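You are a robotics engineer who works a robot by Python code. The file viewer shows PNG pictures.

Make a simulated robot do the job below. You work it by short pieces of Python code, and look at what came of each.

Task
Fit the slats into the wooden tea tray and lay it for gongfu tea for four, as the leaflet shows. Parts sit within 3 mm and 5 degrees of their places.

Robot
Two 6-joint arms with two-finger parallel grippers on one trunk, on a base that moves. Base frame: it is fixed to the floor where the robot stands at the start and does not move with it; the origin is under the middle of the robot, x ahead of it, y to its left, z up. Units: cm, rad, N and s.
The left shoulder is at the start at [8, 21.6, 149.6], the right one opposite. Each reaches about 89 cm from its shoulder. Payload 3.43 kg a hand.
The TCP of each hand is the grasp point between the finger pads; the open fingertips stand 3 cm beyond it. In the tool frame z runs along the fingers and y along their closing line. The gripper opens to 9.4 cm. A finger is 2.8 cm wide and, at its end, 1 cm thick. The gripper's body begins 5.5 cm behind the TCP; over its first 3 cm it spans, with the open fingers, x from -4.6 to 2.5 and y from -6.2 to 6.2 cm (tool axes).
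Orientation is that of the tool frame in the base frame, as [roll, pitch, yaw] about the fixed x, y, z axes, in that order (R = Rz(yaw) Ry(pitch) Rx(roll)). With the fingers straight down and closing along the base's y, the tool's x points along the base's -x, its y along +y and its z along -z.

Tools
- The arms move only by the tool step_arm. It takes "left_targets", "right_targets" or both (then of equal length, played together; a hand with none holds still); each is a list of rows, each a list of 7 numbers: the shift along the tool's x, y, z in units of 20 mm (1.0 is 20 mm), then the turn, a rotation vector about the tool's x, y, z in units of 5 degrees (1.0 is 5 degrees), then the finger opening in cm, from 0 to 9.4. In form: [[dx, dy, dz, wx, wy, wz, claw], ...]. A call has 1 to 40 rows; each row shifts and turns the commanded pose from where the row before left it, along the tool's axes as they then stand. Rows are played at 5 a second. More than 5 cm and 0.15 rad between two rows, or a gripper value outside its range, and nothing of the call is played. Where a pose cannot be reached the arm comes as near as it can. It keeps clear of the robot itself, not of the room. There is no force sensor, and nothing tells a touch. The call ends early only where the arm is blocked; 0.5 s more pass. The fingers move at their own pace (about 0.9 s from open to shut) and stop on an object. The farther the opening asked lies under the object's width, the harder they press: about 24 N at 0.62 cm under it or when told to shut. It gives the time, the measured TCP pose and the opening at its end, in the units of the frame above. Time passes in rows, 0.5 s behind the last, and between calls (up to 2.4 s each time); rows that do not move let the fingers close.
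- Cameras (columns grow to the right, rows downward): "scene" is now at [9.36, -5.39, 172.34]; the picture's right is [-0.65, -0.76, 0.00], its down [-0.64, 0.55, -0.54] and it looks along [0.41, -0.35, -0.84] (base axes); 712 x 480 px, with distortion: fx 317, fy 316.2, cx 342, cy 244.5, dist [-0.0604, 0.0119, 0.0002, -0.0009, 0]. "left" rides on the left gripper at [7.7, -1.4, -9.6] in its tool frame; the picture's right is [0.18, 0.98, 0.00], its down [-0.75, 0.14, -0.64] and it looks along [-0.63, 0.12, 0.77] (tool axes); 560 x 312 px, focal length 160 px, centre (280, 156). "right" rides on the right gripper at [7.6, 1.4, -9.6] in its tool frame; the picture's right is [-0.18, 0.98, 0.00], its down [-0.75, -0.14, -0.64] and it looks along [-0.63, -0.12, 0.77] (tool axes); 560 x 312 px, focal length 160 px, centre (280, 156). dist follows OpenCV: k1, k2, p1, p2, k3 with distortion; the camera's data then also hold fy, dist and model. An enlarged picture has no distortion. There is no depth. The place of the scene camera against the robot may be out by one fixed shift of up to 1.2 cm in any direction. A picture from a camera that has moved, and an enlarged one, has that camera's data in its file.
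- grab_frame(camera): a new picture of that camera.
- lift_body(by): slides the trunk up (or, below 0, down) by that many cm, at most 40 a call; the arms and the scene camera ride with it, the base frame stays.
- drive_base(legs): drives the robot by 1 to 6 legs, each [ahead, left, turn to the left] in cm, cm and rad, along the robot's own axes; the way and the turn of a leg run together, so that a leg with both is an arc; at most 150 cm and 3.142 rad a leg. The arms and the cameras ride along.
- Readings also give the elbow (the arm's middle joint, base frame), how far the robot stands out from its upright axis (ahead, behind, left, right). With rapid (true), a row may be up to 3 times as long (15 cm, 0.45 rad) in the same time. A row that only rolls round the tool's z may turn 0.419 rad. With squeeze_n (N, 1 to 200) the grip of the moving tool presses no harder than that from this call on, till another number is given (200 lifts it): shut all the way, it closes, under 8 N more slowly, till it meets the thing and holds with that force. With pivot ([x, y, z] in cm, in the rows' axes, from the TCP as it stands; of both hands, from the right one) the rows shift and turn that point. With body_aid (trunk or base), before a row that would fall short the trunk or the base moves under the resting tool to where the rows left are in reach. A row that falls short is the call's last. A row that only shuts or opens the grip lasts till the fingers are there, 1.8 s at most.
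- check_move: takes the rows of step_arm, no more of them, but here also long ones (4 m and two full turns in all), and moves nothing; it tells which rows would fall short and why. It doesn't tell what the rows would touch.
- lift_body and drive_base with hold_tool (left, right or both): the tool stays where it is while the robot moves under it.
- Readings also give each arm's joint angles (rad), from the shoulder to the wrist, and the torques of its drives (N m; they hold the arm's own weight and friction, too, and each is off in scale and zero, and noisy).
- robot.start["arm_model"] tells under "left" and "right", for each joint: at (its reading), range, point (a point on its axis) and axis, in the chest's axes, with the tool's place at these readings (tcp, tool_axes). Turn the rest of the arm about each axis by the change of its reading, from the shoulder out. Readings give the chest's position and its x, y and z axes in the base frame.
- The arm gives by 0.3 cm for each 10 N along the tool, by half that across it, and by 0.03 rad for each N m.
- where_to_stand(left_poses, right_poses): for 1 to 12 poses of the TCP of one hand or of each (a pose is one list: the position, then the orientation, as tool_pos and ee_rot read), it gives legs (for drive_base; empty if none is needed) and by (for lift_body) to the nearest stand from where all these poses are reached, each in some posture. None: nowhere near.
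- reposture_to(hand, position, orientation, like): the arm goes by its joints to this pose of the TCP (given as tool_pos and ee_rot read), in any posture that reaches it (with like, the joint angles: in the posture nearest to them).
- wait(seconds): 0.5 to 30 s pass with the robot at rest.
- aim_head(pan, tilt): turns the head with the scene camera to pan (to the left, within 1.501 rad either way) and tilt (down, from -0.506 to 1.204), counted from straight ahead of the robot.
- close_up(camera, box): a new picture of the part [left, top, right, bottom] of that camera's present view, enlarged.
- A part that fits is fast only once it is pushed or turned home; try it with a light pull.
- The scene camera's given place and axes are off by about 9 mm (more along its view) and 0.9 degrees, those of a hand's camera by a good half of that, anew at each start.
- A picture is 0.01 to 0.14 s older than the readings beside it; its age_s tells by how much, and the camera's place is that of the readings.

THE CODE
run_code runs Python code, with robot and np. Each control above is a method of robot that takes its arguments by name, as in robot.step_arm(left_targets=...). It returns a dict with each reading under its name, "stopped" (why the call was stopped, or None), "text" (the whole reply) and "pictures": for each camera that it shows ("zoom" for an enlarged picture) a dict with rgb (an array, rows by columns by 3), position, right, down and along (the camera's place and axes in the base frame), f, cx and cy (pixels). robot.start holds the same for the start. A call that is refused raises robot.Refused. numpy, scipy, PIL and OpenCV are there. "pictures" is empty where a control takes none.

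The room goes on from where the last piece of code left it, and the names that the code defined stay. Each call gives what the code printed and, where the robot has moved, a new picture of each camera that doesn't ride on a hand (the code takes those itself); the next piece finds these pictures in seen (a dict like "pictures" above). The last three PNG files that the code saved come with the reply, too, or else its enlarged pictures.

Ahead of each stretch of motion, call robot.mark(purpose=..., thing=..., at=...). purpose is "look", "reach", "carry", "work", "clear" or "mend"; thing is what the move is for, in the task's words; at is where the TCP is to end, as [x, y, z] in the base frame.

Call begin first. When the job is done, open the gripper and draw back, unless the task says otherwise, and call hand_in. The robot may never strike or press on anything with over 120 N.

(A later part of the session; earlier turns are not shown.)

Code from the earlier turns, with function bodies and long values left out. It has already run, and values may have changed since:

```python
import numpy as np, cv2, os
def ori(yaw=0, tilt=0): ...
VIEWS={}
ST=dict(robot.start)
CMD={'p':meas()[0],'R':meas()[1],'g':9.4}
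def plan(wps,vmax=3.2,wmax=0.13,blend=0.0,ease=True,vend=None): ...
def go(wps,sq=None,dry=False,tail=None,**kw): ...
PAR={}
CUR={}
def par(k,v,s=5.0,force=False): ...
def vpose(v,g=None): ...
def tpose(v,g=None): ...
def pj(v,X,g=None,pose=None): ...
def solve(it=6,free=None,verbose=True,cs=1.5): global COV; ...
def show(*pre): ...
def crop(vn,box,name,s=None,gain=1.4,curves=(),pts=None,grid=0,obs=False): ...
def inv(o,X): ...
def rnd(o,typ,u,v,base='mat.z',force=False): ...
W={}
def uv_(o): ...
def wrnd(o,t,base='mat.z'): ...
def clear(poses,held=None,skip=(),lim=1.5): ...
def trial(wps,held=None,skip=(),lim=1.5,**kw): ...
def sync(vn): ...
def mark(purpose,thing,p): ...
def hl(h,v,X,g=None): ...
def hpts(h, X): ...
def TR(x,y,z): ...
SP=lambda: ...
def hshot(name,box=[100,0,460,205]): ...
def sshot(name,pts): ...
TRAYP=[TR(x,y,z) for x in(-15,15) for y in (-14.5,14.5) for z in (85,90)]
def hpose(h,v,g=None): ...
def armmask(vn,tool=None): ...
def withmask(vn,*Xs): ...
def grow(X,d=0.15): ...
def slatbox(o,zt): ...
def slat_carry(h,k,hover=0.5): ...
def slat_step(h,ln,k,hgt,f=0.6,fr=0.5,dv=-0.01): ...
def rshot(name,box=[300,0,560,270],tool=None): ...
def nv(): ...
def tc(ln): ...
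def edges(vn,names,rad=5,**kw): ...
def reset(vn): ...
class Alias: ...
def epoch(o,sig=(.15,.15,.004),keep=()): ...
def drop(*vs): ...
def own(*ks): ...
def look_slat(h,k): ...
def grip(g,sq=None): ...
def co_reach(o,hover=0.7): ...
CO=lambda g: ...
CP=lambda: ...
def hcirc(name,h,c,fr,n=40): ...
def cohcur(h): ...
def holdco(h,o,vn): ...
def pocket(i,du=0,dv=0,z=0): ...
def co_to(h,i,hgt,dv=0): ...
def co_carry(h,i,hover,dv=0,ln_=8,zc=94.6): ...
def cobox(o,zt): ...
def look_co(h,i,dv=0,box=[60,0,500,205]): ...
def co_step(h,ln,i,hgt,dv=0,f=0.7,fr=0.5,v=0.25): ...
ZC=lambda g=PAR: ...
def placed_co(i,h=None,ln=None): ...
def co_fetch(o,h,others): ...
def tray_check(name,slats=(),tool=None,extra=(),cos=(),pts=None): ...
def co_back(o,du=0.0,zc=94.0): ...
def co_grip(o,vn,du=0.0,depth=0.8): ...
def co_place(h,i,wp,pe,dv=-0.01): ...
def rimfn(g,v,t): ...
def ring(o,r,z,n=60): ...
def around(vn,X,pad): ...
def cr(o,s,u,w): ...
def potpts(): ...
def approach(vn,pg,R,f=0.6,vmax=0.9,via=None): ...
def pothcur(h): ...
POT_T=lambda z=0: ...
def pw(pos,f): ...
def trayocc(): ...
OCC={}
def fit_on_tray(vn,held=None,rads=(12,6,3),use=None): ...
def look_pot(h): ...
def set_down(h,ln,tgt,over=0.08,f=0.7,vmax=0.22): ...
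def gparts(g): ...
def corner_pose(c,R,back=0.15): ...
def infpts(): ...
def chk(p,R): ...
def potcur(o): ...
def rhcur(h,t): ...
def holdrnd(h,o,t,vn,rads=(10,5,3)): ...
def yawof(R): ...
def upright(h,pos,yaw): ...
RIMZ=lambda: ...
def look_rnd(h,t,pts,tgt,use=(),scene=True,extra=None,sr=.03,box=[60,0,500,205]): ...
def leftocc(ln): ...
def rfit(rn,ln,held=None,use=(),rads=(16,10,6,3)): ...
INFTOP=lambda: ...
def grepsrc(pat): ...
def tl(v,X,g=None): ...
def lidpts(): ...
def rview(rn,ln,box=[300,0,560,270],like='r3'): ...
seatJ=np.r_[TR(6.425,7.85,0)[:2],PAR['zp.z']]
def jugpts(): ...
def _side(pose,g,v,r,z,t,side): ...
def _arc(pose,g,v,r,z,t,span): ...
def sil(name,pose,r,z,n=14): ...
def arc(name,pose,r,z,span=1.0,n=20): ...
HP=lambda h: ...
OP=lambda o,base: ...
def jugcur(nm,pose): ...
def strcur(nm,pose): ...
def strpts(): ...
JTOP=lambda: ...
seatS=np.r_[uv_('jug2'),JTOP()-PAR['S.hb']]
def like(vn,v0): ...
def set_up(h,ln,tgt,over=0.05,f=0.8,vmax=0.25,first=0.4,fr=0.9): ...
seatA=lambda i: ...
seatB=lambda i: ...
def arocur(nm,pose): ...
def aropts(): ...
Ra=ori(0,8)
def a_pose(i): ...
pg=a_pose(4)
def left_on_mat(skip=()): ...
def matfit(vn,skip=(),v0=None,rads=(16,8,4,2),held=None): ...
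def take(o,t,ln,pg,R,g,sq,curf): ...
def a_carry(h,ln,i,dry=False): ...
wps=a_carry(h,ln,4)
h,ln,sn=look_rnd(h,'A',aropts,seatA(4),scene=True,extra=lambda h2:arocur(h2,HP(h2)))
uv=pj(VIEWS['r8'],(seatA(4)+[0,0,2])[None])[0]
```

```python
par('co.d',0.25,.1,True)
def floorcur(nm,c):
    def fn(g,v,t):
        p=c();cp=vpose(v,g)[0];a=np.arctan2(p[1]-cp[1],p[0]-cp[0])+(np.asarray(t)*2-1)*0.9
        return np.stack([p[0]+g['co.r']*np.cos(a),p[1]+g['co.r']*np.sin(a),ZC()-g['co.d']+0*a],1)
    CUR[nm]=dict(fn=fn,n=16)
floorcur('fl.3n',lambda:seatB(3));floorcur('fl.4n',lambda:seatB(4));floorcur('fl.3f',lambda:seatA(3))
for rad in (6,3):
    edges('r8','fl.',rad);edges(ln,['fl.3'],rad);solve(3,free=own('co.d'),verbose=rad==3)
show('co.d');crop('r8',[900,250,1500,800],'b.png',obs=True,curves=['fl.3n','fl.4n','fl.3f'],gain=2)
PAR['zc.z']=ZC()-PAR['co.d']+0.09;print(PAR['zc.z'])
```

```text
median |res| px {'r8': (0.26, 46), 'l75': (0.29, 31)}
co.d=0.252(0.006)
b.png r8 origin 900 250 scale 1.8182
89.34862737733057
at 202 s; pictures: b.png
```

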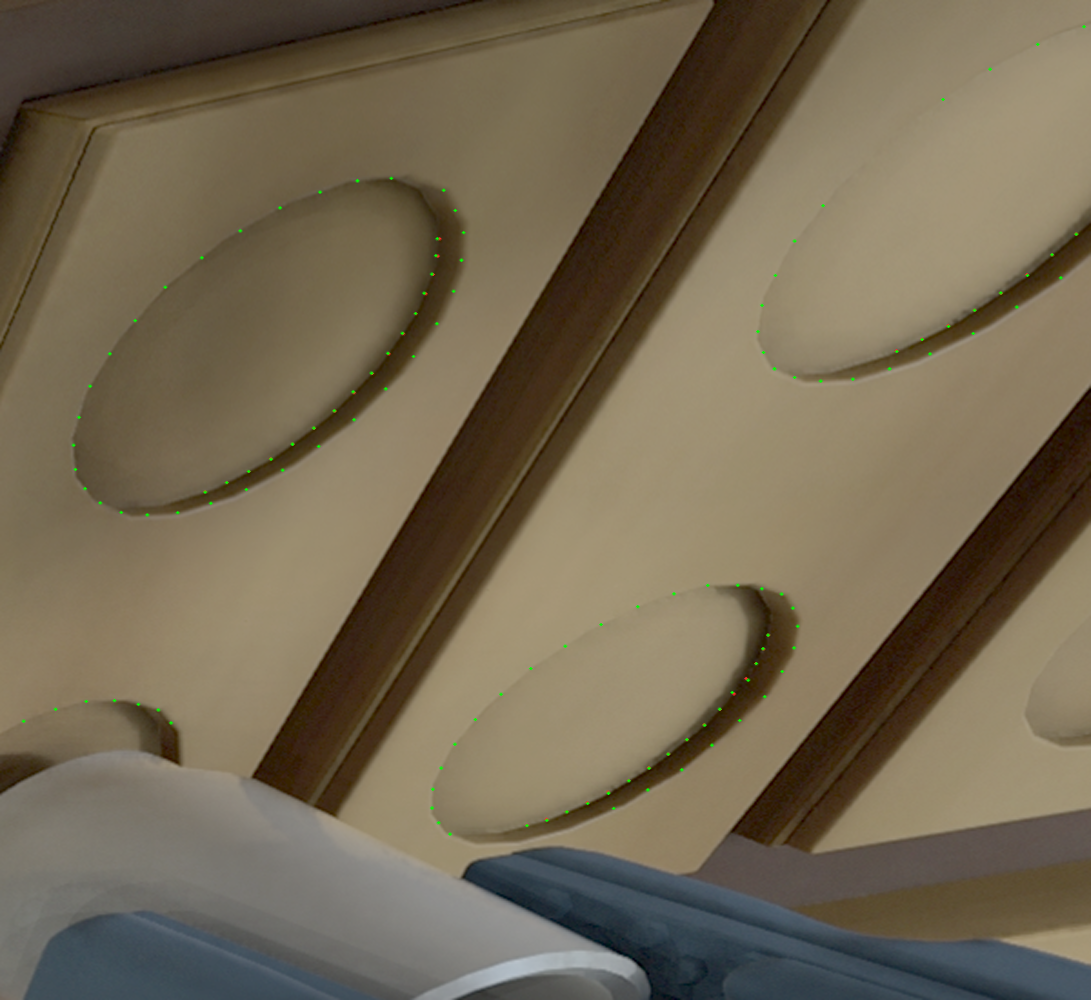

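```python
def nomA(i): q=inv('tray',pocket(i));return np.r_[TR(q[0]+PAR['co.e'],q[1],0)[:2],PAR['zc.z']]
def nomB(i): q=inv('tray',pocket(i));return np.r_[TR(q[0]-PAR['co.e2'],q[1],0)[:2],PAR['zc.z']]
tgtA=lambda i:(seatA(i)+nomA(i))/2
tgtB=lambda i:(seatB(i)+nomB(i))/2
print([(seatA(i)-nomA(i))[:2] for i in (4,3,2,1)])
set_up(h,ln,tgtA(4),over=0.08,f=0.8,vmax=0.3,first=0.35,fr=0.5)
drop(ln,sn,'r8')
h,ln,sn=look_rnd(h,'A',aropts,tgtA(4),scene=False,extra=lambda h2:arocur(h2,HP(h2)))
crop(ln,[1000,450,1650,1050],'a.png',obs=True,gain=2);
rview('r9',ln);crop('r9',[uv[0]-300,uv[1]-250,uv[0]+300,uv[1]+250],'b.png',gain=2);
```

```text
[array([-0.018, -0.051]), array([-0.057, -0.009]), array([-0.033, -0.076]), array([0.009, 0.056])]
move [-0.103 -0.007 -0.722] turn [-0.153 -0.11   0.   ]
t 203.0 stopped None tcp [ 67.042 -45.628  95.39 ] err [0.082 0.021 0.1  ] rot err deg [ 0.169 -0.08   0.172] grip 3.03 chest [ 28.493 -35.135 149.37 ]
  q [-0.855, 0.185, 0.0, 1.538, -0.105, -1.623, 0.848] tau [0.98, 7.4, 1.3, 5.85, -0.11, 0.31, 0.02]
median |res| px {'l76': (0.33, 484)}
foot off [ 0.029  0.015 -0.054] tilt [ 0.272 -0.23 ]
Al76.tx=0.674(0.020)  Al76.rx=0.006(0.004)  Al76.ty=0.047(0.014)  Al76.ry=0.007(0.003)  Al76.tz=6.017(0.032)  Al76.rz=0.000(0.001)
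l76 true [ 66.964 -45.655  95.346] true-cmd [ 0.004 -0.006  0.056] [0.088 0.019 0.017]
a.png l76 origin 1000 450 scale 1.6667
b.png r9 origin 680 492 scale 2.0
at 203 s; pictures: scene, a.png, b.png
```

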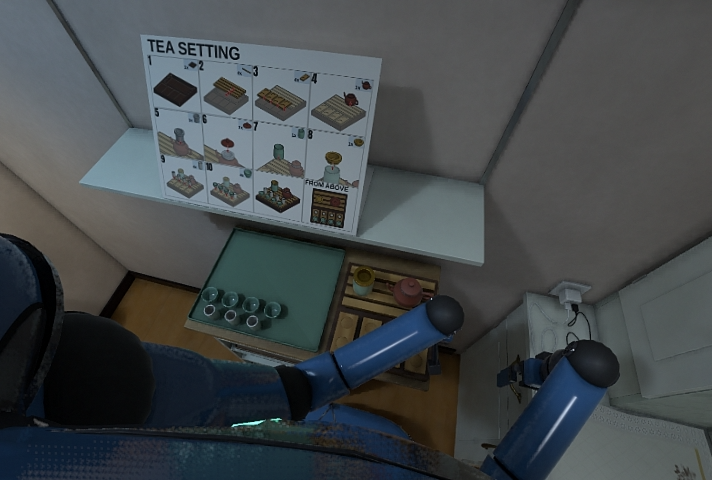

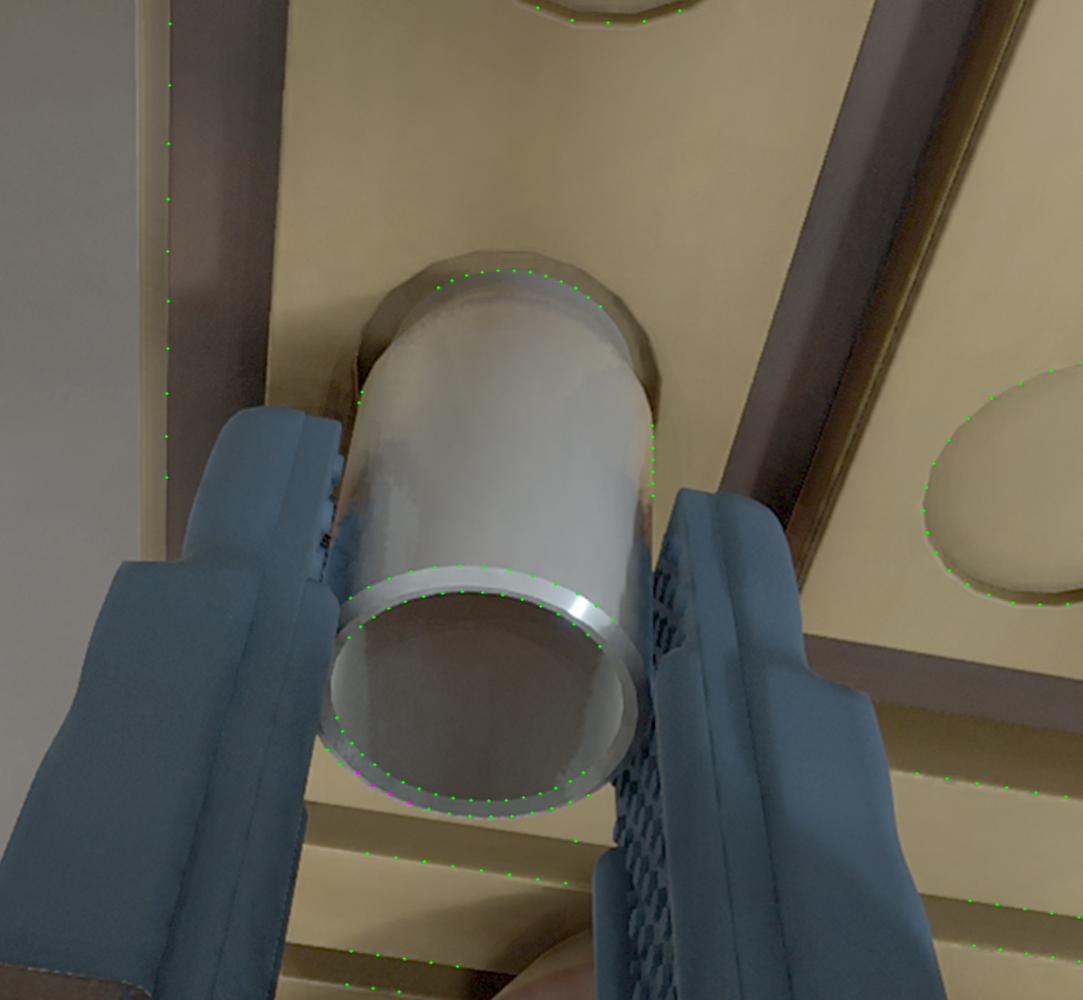

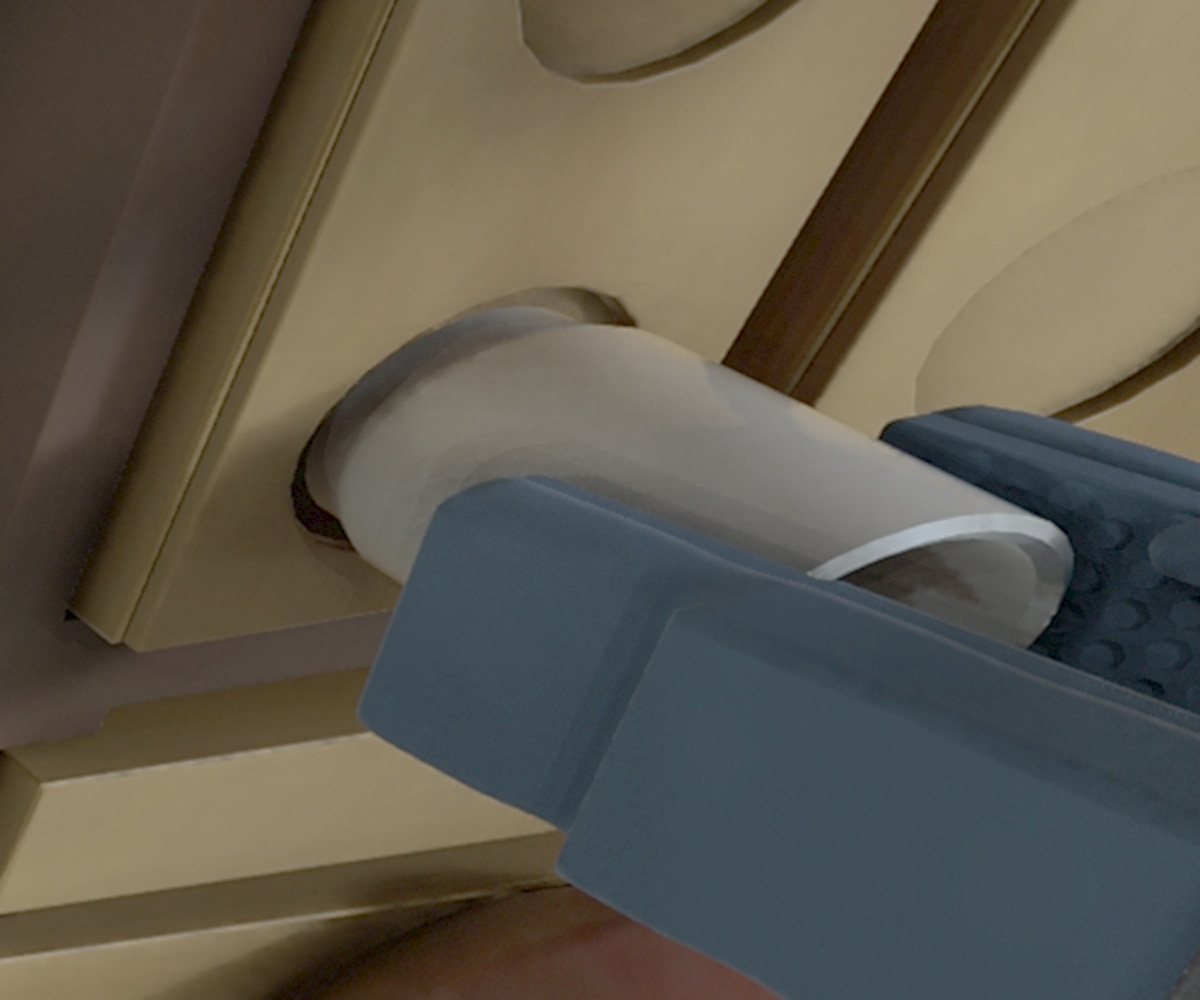

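```python
def put(h,ln,name,t,curf,ptsf):
    p=hpose(h,ln)[0];rnd(name,t,p[0],p[1],base='zc.z',force=True);curf(name,OP(name,'zc.z'));wrnd(name,t,'zc.z')
    OCC[name]=lambda:grow(ptsf(),.15)+np.r_[uv_(name),PAR['zc.z']]
    sync(ln);drop(ln)
def fetch(thing_old,thing_new,gopen,lift,pg,R,g2,hovz=2.8,dry=False,zmin=None,via=None,lim=2.5):
    p0=CMD['p'].copy();R0=CMD['R'].copy();hov=pg+[0,0,hovz]
    top=p0+[0,0,lift]
    wps=[(top,R0,gopen)]+(via or [])+[(hov+[0,0,2.6],R,g2),(hov,R,g2)]
    g0=CMD['g'];CMD['g']=gopen;trial(wps,blend=2.5,lim=lim);CMD['g']=g0
    if dry: return
    mark('clear',thing_old,top);grip(gopen)
    mark('reach',thing_new,pg);go(wps,blend=2.5)
    l=nv();hshot(l,[60,0,500,205]);matfit(l,rads=(24,14,8,4,2));return l
put(h,ln,'A4','A',arocur,aropts)
pg=a_pose(3)
fetch('aroma cup','aroma cup',4.4,4.6,pg,Ra,4.4,dry=True)
```

```text
23 rows; ik err 0.0 q5 min -1.78 q6 -0.52 0.85 q4 0.1 | {'fingers-A4': (0.58, 0), 'fingers-a3': (0.94, 22), 'fingers-a2': (1.75, 22)}
left hand would fall short: row 20, 21, 22, 23 (row 20: the arm would meet the robot's body; short by 0.5 cm and 0.0 rad; the last pose is in reach with the trunk moved by -5.0 cm; with body_aid the robot looks for a place from which the rows are in reach)
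at 203 s; pictures: scene
```

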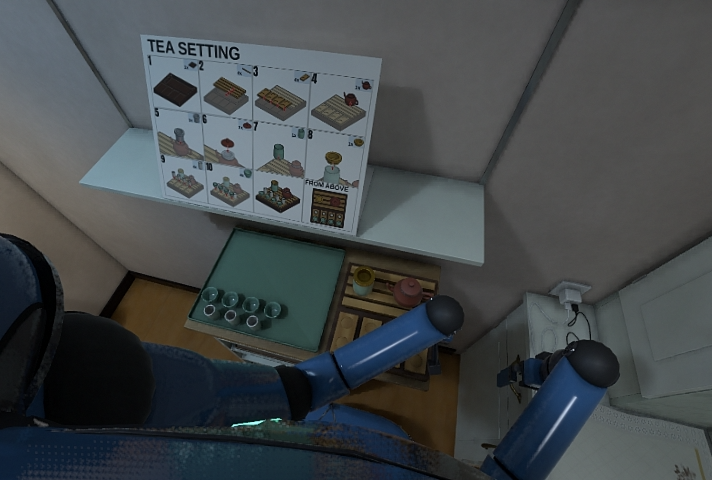

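```python
for i in (3,2,1):
  for tilt,yaw in ((8,0),(4,0),(0,0),(-3,0),(8,-20),(4,-20)):
    R=ori(yaw,tilt);pg=np.r_[uv_(f'a{i}'),PAR['mat.z']+4.1]-R@np.array([0.1,0,2.0])
    print(i,tilt,yaw,['ok' if 'every' in chk(pg+[0,0,z],R) else 'NO' for z in (0,3,5.4,7)])
for i in (4,3,2,1):
    R=ori(0,0);pg=np.r_[uv_(f'b{i}'),PAR['mat.z']+4.6];print('b',i,['ok' if 'every' in chk(pg+[0,0,z],R) else 'NO' for z in (0,3,5.4,7)],['ok' if 'every' in chk(seatB(i)+[0,0,4.6+z],R) else 'NO' for z in (0,3,5.4)])
```

```text
3 8 0 ['NO', 'NO', 'NO', 'NO']
3 4 0 ['ok', 'ok', 'ok', 'ok']
3 0 0 ['ok', 'ok', 'ok', 'ok']
3 -3 0 ['ok', 'ok', 'ok', 'ok']
3 8 -20 ['NO', 'NO', 'NO', 'ok']
3 4 -20 ['ok', 'ok', 'ok', 'ok']
2 8 0 ['ok', 'ok', 'ok', 'ok']
2 4 0 ['ok', 'ok', 'ok', 'ok']
2 0 0 ['ok', 'ok', 'ok', 'ok']
2 -3 0 ['ok', 'ok', 'ok', 'ok']
2 8 -20 ['ok', 'ok', 'ok', 'ok']
2 4 -20 ['ok', 'ok', 'ok', 'ok']
1 8 0 ['ok', 'ok', 'ok', 'ok']
1 4 0 ['ok', 'ok', 'ok', 'ok']
1 0 0 ['ok', 'ok', 'ok', 'ok']
1 -3 0 ['ok', 'ok', 'ok', 'ok']
1 8 -20 ['ok', 'ok', 'ok', 'ok']
1 4 -20 ['ok', 'ok', 'ok', 'ok']
b 4 ['ok', 'ok', 'ok', 'ok'] ['ok', 'ok', 'ok']
b 3 ['ok', 'ok', 'ok', 'ok'] ['ok', 'ok', 'ok']
b 2 ['ok', 'ok', 'ok', 'ok'] ['ok', 'ok', 'ok']
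b 1 ['ok', 'ok', 'ok', 'ok'] ['ok', 'ok', 'ok']
at 203 s; pictures: scene
```

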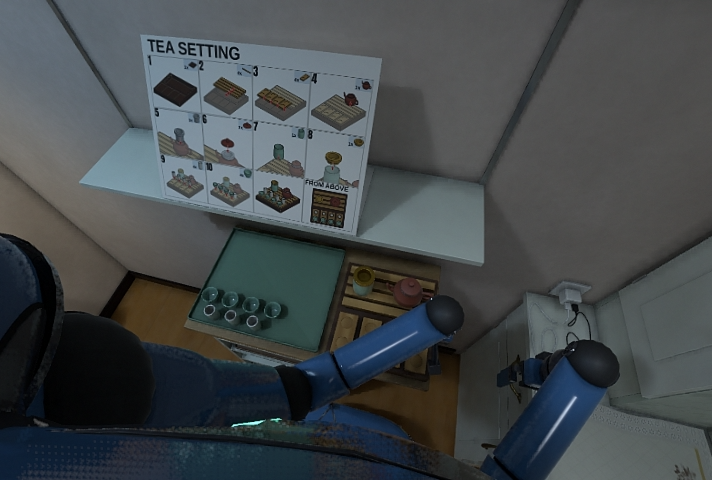

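```python
Ra=ori(0,3)
def fetch(thing_old,thing_new,gopen,lift,pg,R,g2,hovz=2.8,dry=False,via=None,lim=2.5,up=2.6):
    p0=CMD['p'].copy();R0=CMD['R'].copy();hov=pg+[0,0,hovz]
    top=p0+[0,0,lift]
    wps=[(top,R0,gopen)]+(via or [])+[(hov+[0,0,up],R,g2),(hov,R,g2)]
    g0=CMD['g'];CMD['g']=gopen;rows,ps=plan(wps,blend=2.5);clear(ps,None,(),lim);txt=robot.check_move(left_targets=rows[:40])['text'];print(txt);CMD['g']=g0
    if dry: return
    assert 'every row' in txt
    mark('clear',thing_old,top);grip(gopen)
    mark('reach',thing_new,pg);go(wps,blend=2.5)
    l=nv();hshot(l,[60,0,500,205]);matfit(l,rads=(24,14,8,4,2));return l
pg=a_pose(3)
ln=fetch('aroma cup','aroma cup',4.4,4.6,pg,Ra,4.4)
crop(ln,None,'a.png',obs=True);
def scene_check(ln,objs):
    sn='s'+ln;sshot(sn,TRAYP);armmask(sn,ln);fit_on_tray(sn,rads=(6,3))
    for rad in (5,3,2):
        edges(sn,[o+s for o in objs for s in ('.o','.i')],rad);solve(3,free=own(*objs),verbose=rad==2)
    for o in objs:
        i=int(o[1]);print(o,'from recess',uv_(o)-(seatA if o[0]=='A' else seatB)(i)[:2],'from plan',uv_(o)-(nomA if o[0]=='A' else nomB)(i)[:2])
    crop(sn,None,'b.png',obs=True,gain=1.8);drop(sn)
scene_check(ln,['A4'])
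```

```text
23 rows; ik err 0.0 q5 min -1.79 q6 -0.48 0.85 q4 0.1 | {'fingers-A4': (0.58, 0), 'fingers-a3': (0.96, 22), 'fingers-a2': (1.76, 22)}
every row is in reach
t 203.8 stopped None tcp [ 67.1   -45.635  95.1  ] err [ 0.136  0.02  -0.246] rot err deg [-0.032 -0.041  0.081] grip 4.4 chest [ 28.528 -35.164 149.36 ]
  q [-0.855, 0.183, 0.0, 1.534, -0.103, -1.618, 0.848] tau [-0.42, 9.07, 0.87, 6.58, -0.28, -0.07, 0.11]
t 208.8 stopped None tcp [60.085 -1.774 93.98 ] err [-0.091 -0.046 -0.17 ] rot err deg [0.034 0.078 0.197] grip 4.4 chest [ 28.515 -35.136 149.36 ]
  q [0.489, -0.281, 0.0, 1.993, 0.024, -1.667, -0.48] tau [-0.55, 2.85, 0.69, 6.37, -0.2, -0.02, 0.1]
median |res| px {'l77': (0.16, 495)}
l77 true [60.045 -1.727 93.902] true-cmd [-0.132  0.001 -0.248] [-0.039  0.069  0.169]
a.png l77 origin 0 0 scale 0.5305
median |res| px {'sl77': (0.05, 94)}
A4 from recess [0.039 0.058] from plan [0.021 0.007]
b.png sl77 origin 0 0 scale 1.2626
at 209 s; pictures: scene, a.png, b.png
```

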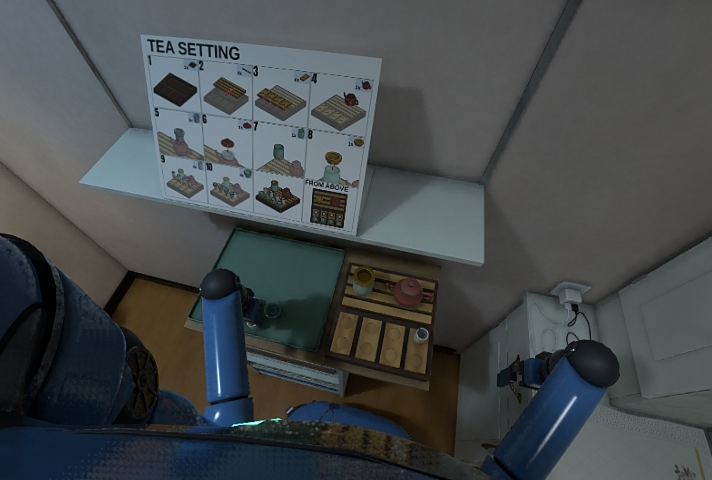

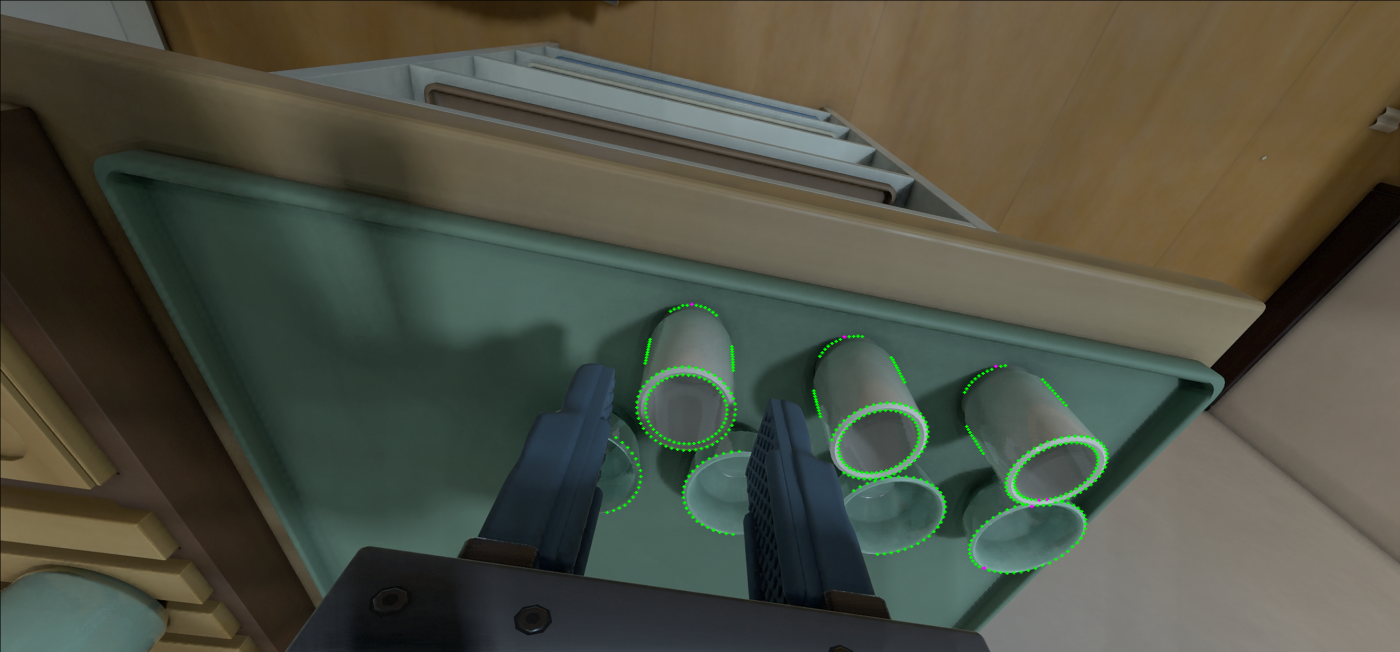

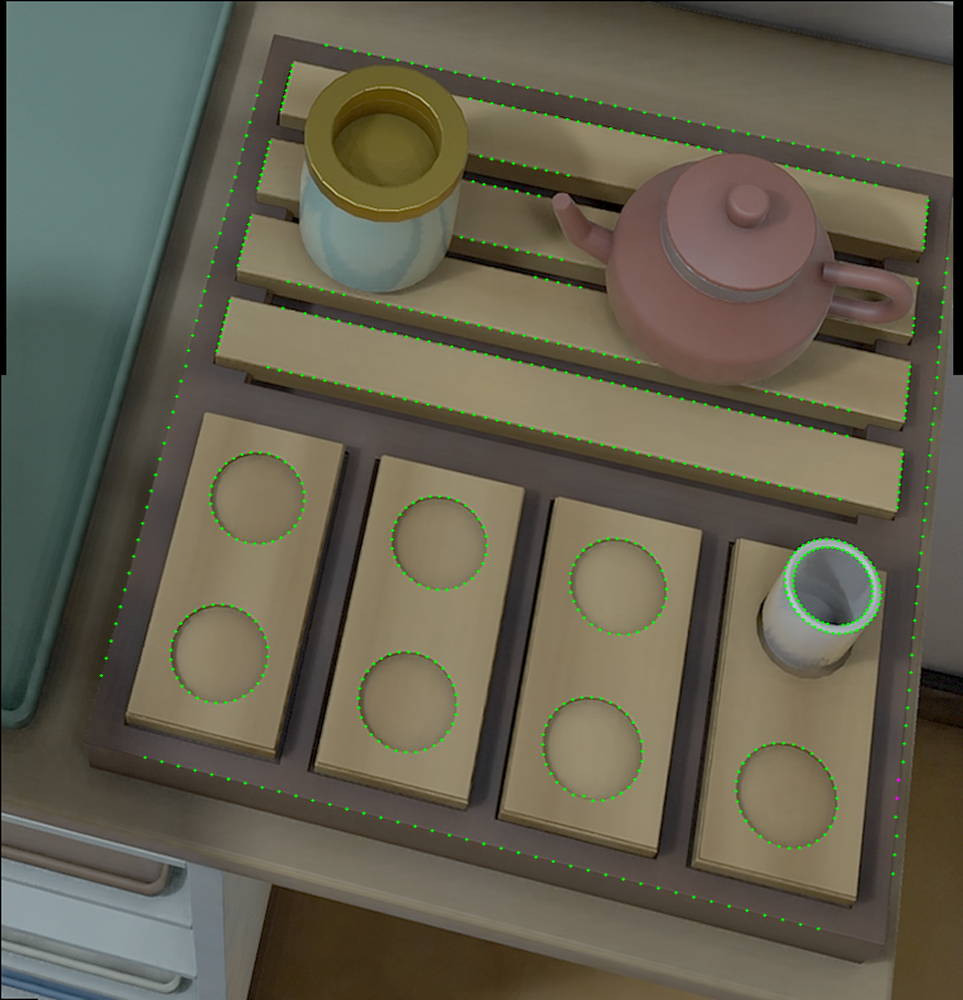

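```python
def a_go(h,ln,i):
    ph,Rh=upright(h,tgtA(i)+[0,0,0.7],0)
    sync(ln);p0=CMD['p'].copy();R0=CMD['R'].copy()
    wps=[(p0+[0,0,6.8],R0),(ph+[0,0,2.0],Rh),(ph,Rh)]
    rows,ps=plan(wps,blend=3.0,vmax=3.0);clear(ps,hpts(h,aropts()),(),2.5);txt=robot.check_move(left_targets=rows[:40])['text'];print(txt);assert 'every row' in txt
    mark('carry','aroma cup',ph-[0,0,.7]);drop(ln)
    go(wps,blend=3.0,vmax=3.0)
    r=look_rnd(h,'A',aropts,tgtA(i),scene=False,extra=lambda h2:arocur(h2,HP(h2)))
    crop(r[1],[600,250,2000,1150],'b.png',obs=True,gain=2);return r
h,ln=take('a3','A',ln,pg,Ra,2.4,9,arocur)
p_,R_=hpose(h,ln);assert 2.9<ST['left_grip_width']<3.2 and np.degrees(np.abs(R_[:2,2])).max()<2
h,ln,sn=a_go(h,ln,3)
```

```text
t 209.9 stopped None tcp [60.108 -1.676 91.23 ] err [-0.069  0.052 -0.12 ] rot err deg [0.034 0.021 0.14 ] grip 4.4 chest [ 28.506 -35.14  149.36 ]
  q [0.487, -0.279, 0.0, 1.909, 0.023, -1.585, -0.482] tau [-0.38, 2.95, 0.52, 5.76, -0.11, 0.01, 0.03]
median |res| px {'l78': (0.2, 475)}
l78 true [60.117 -1.71  91.29 ] true-cmd [-0.06   0.018 -0.061] [0.004 0.027 0.186]
off [-0.06   0.018 -0.061] rim in tool [-0.008 -0.018  1.095]
t 211.8 stopped None tcp [60.147 -1.691 91.22 ] err [-0.029  0.037 -0.13 ] rot err deg [0.091 0.135 0.028] grip 3.05 chest [ 28.497 -35.144 149.36 ]
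  q [0.485, -0.278, 0.0, 1.908, 0.023, -1.585, -0.48] tau [-0.27, 3.16, 0.92, 6.03, -0.06, -0.04, 0.07]
median |res| px {'l79': (0.19, 377)}
l79 true [60.154 -1.721 91.29 ] true-cmd [-0.022  0.007 -0.06 ] [0.029 0.08  0.171]
median |res| px {'l79': (0.18, 82)}
Aa3.tx=0.298(0.021)  Aa3.rx=-0.001(0.004)  Aa3.ty=-0.015(0.016)  Aa3.ry=0.002(0.003)  Aa3.tz=6.013(0.031)  Aa3.rz=0.000(0.001)
moved [-0.018 -0.005  0.022] tilt [0.133 0.081]
a.png l79 origin 800 350 scale 1.25
22 rows; ik err 0.0 q5 min -1.81 q6 -0.48 0.71 q4 0.04 | {'held-mat': (0.77, 0), 'fingers-a2': (2.3, 0), 'fingers-b3': (1.41, 0), 'held-b3': (1.91, 0), 'fingers-b4': (1.59, 0), 'held-b4': (2.18, 0), 'held-rimN': (1.01, 0), 'held-K1': (2.45, 12), 'held-K2': (2.38, 21), 'held-K3': (0.45, 21), 'held-tray': (1.59, 21), 'fingers-A4': (2.23, 21), 'held-K4': (2.49, 21)}
every row is in reach
t 216.6 stopped None tcp [ 66.894 -39.189  96.18 ] err [-0.045  0.05   0.111] rot err deg [-0.201 -0.041  0.305] grip 3.05 chest [ 28.52  -35.145 149.36 ]
  q [-0.716, 0.093, 0.0, 1.686, -0.035, -1.737, 0.716] tau [-0.58, 7.72, 1.1, 6.58, -0.18, 0.11, 0.11]
median |res| px {'l80': (0.4, 446)}
foot off [-0.073 -0.008  0.782] tilt [0.063 0.277]
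Al80.tx=0.286(0.021)  Al80.rx=-0.002(0.004)  Al80.ty=-0.016(0.016)  Al80.ry=0.005(0.003)  Al80.tz=6.048(0.033)  Al80.rz=0.000(0.001)
l80 true [ 66.841 -39.223  96.185] true-cmd [-0.097  0.017  0.116] [-0.222 -0.107  0.173]
b.png l80 origin 600 250 scale 1.0
at 217 s; pictures: scene, a.png, b.png
```

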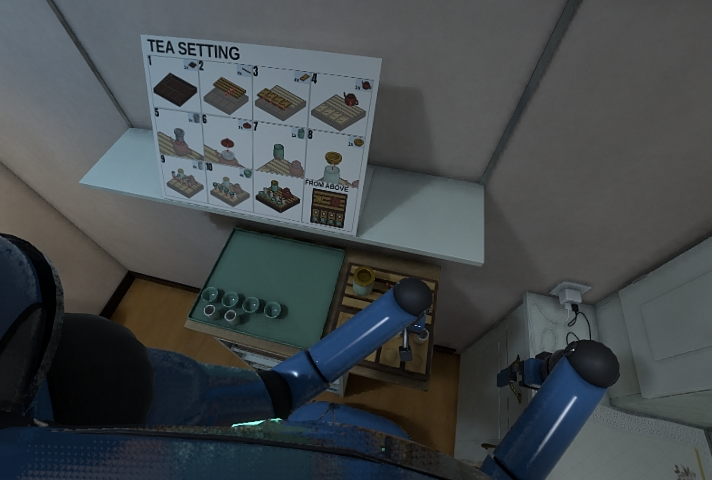

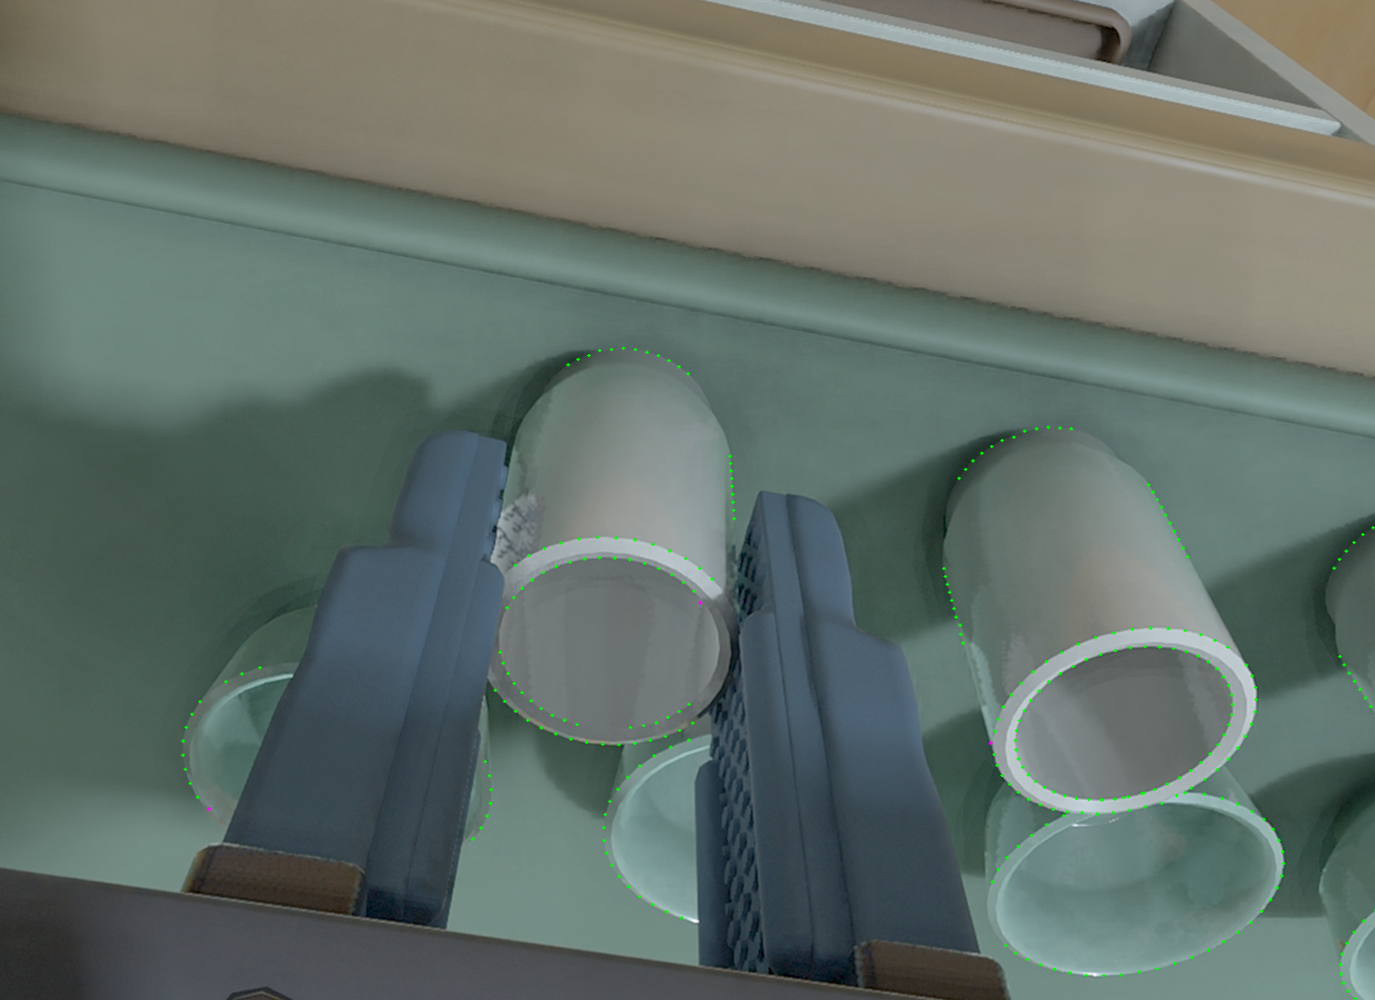

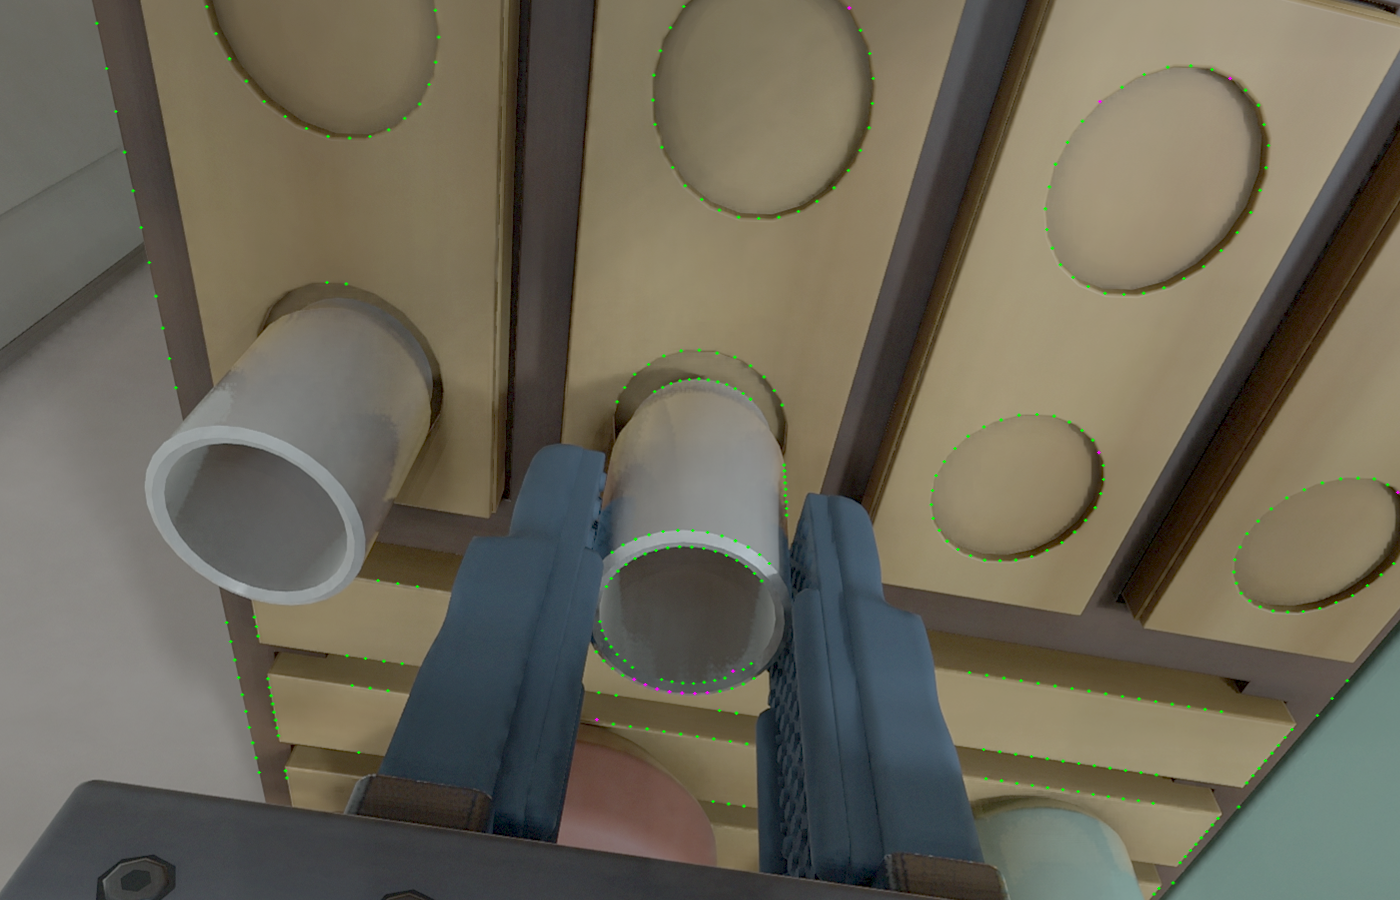

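```python
def seat(h,ln,t,tgt,ptsf,curf,over=0.02):
    set_up(h,ln,tgt,over=over,f=0.8,vmax=0.3,first=0.35,fr=0.5);drop(ln)
    h,ln,_=look_rnd(h,t,ptsf,tgt,scene=False,extra=lambda h2:curf(h2,HP(h2)))
    p,R=hpose(h,ln);d=p-tgt;crop(ln,[900,400,1750,1100],'c.png',obs=True,gain=2)
    ok=np.hypot(*d[:2])<0.13 and d[2]<0.08 and np.degrees(np.abs(R[:2,2])).max()<1.5
    return h,ln,ok
h,ln,ok=seat(h,ln,'A',tgtA(3),aropts,arocur);print(ok)
if ok:
    put(h,ln,'A3','A',arocur,aropts)
    pg=a_pose(2);ln=fetch('aroma cup','aroma cup',4.3,4.6,pg,Ra,4.4)
    crop(ln,None,'a.png',obs=True);scene_check(ln,['A4','A3'])
```

```text
move [ 0.073  0.008 -0.782] turn [ 0.277 -0.063  0.   ]
t 217.5 stopped None tcp [ 67.033 -39.182  95.33 ] err [ 0.136  0.049 -0.053] rot err deg [-0.118  0.098  0.132] grip 3.05 chest [ 28.51  -35.149 149.36 ]
  q [-0.712, 0.091, 0.0, 1.663, -0.035, -1.712, 0.714] tau [-0.11, 7.97, 0.82, 5.87, -0.16, 0.01, 0.06]
median |res| px {'l81': (0.34, 444)}
foot off [ 0.038  0.077 -0.008] tilt [0.038 0.284]
Al81.tx=0.281(0.021)  Al81.rx=-0.002(0.004)  Al81.ty=-0.014(0.016)  Al81.ry=0.005(0.003)  Al81.tz=6.053(0.032)  Al81.rz=0.000(0.001)
l81 true [ 66.946 -39.138  95.401] true-cmd [0.049 0.092 0.018] [-0.158  0.023 -0.012]
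c.png l81 origin 900 400 scale 1.4286
True
23 rows; ik err 0.0 q5 min -1.86 q6 -0.68 0.71 q4 0.04 | {'fingers-A4': (1.58, 0), 'fingers-A3': (0.53, 0), 'fingers-a2': (0.96, 22), 'fingers-a1': (1.77, 22)}
every row is in reach
t 218.0 stopped None tcp [ 67.042 -39.178  95.3  ] err [ 0.096 -0.04  -0.101] rot err deg [0.04  0.075 0.144] grip 4.32 chest [ 28.51  -35.149 149.36 ]
  q [-0.712, 0.091, 0.0, 1.662, -0.035, -1.71, 0.714] tau [-0.32, 7.49, 0.57, 6.69, -0.14, -0.13, 0.04]
t 222.9 stopped None tcp [60.09   4.591 94.2  ] err [ 0.065 -0.082  0.05 ] rot err deg [ 0.377 -0.095 -0.243] grip 4.32 chest [ 28.515 -35.136 149.36 ]
  q [0.679, -0.183, 0.0, 1.922, 0.028, -1.693, -0.675] tau [-0.45, 3.69, 0.31, 6.6, -0.13, 0.05, 0.12]
median |res| px {'l82': (0.18, 378)}
l82 true [60.132  4.643 94.265] true-cmd [ 0.106 -0.031  0.115] [ 0.276 -0.069 -0.21 ]
a.png l82 origin 0 0 scale 0.5305
median |res| px {'sl82': (0.08, 187)}
A4 from recess [0.039 0.058] from plan [0.02  0.007]
A3 from recess [0.061 0.103] from plan [0.004 0.094]
b.png sl82 origin 0 0 scale 1.2626
at 223 s; pictures: scene, c.png, a.png, b.png
```

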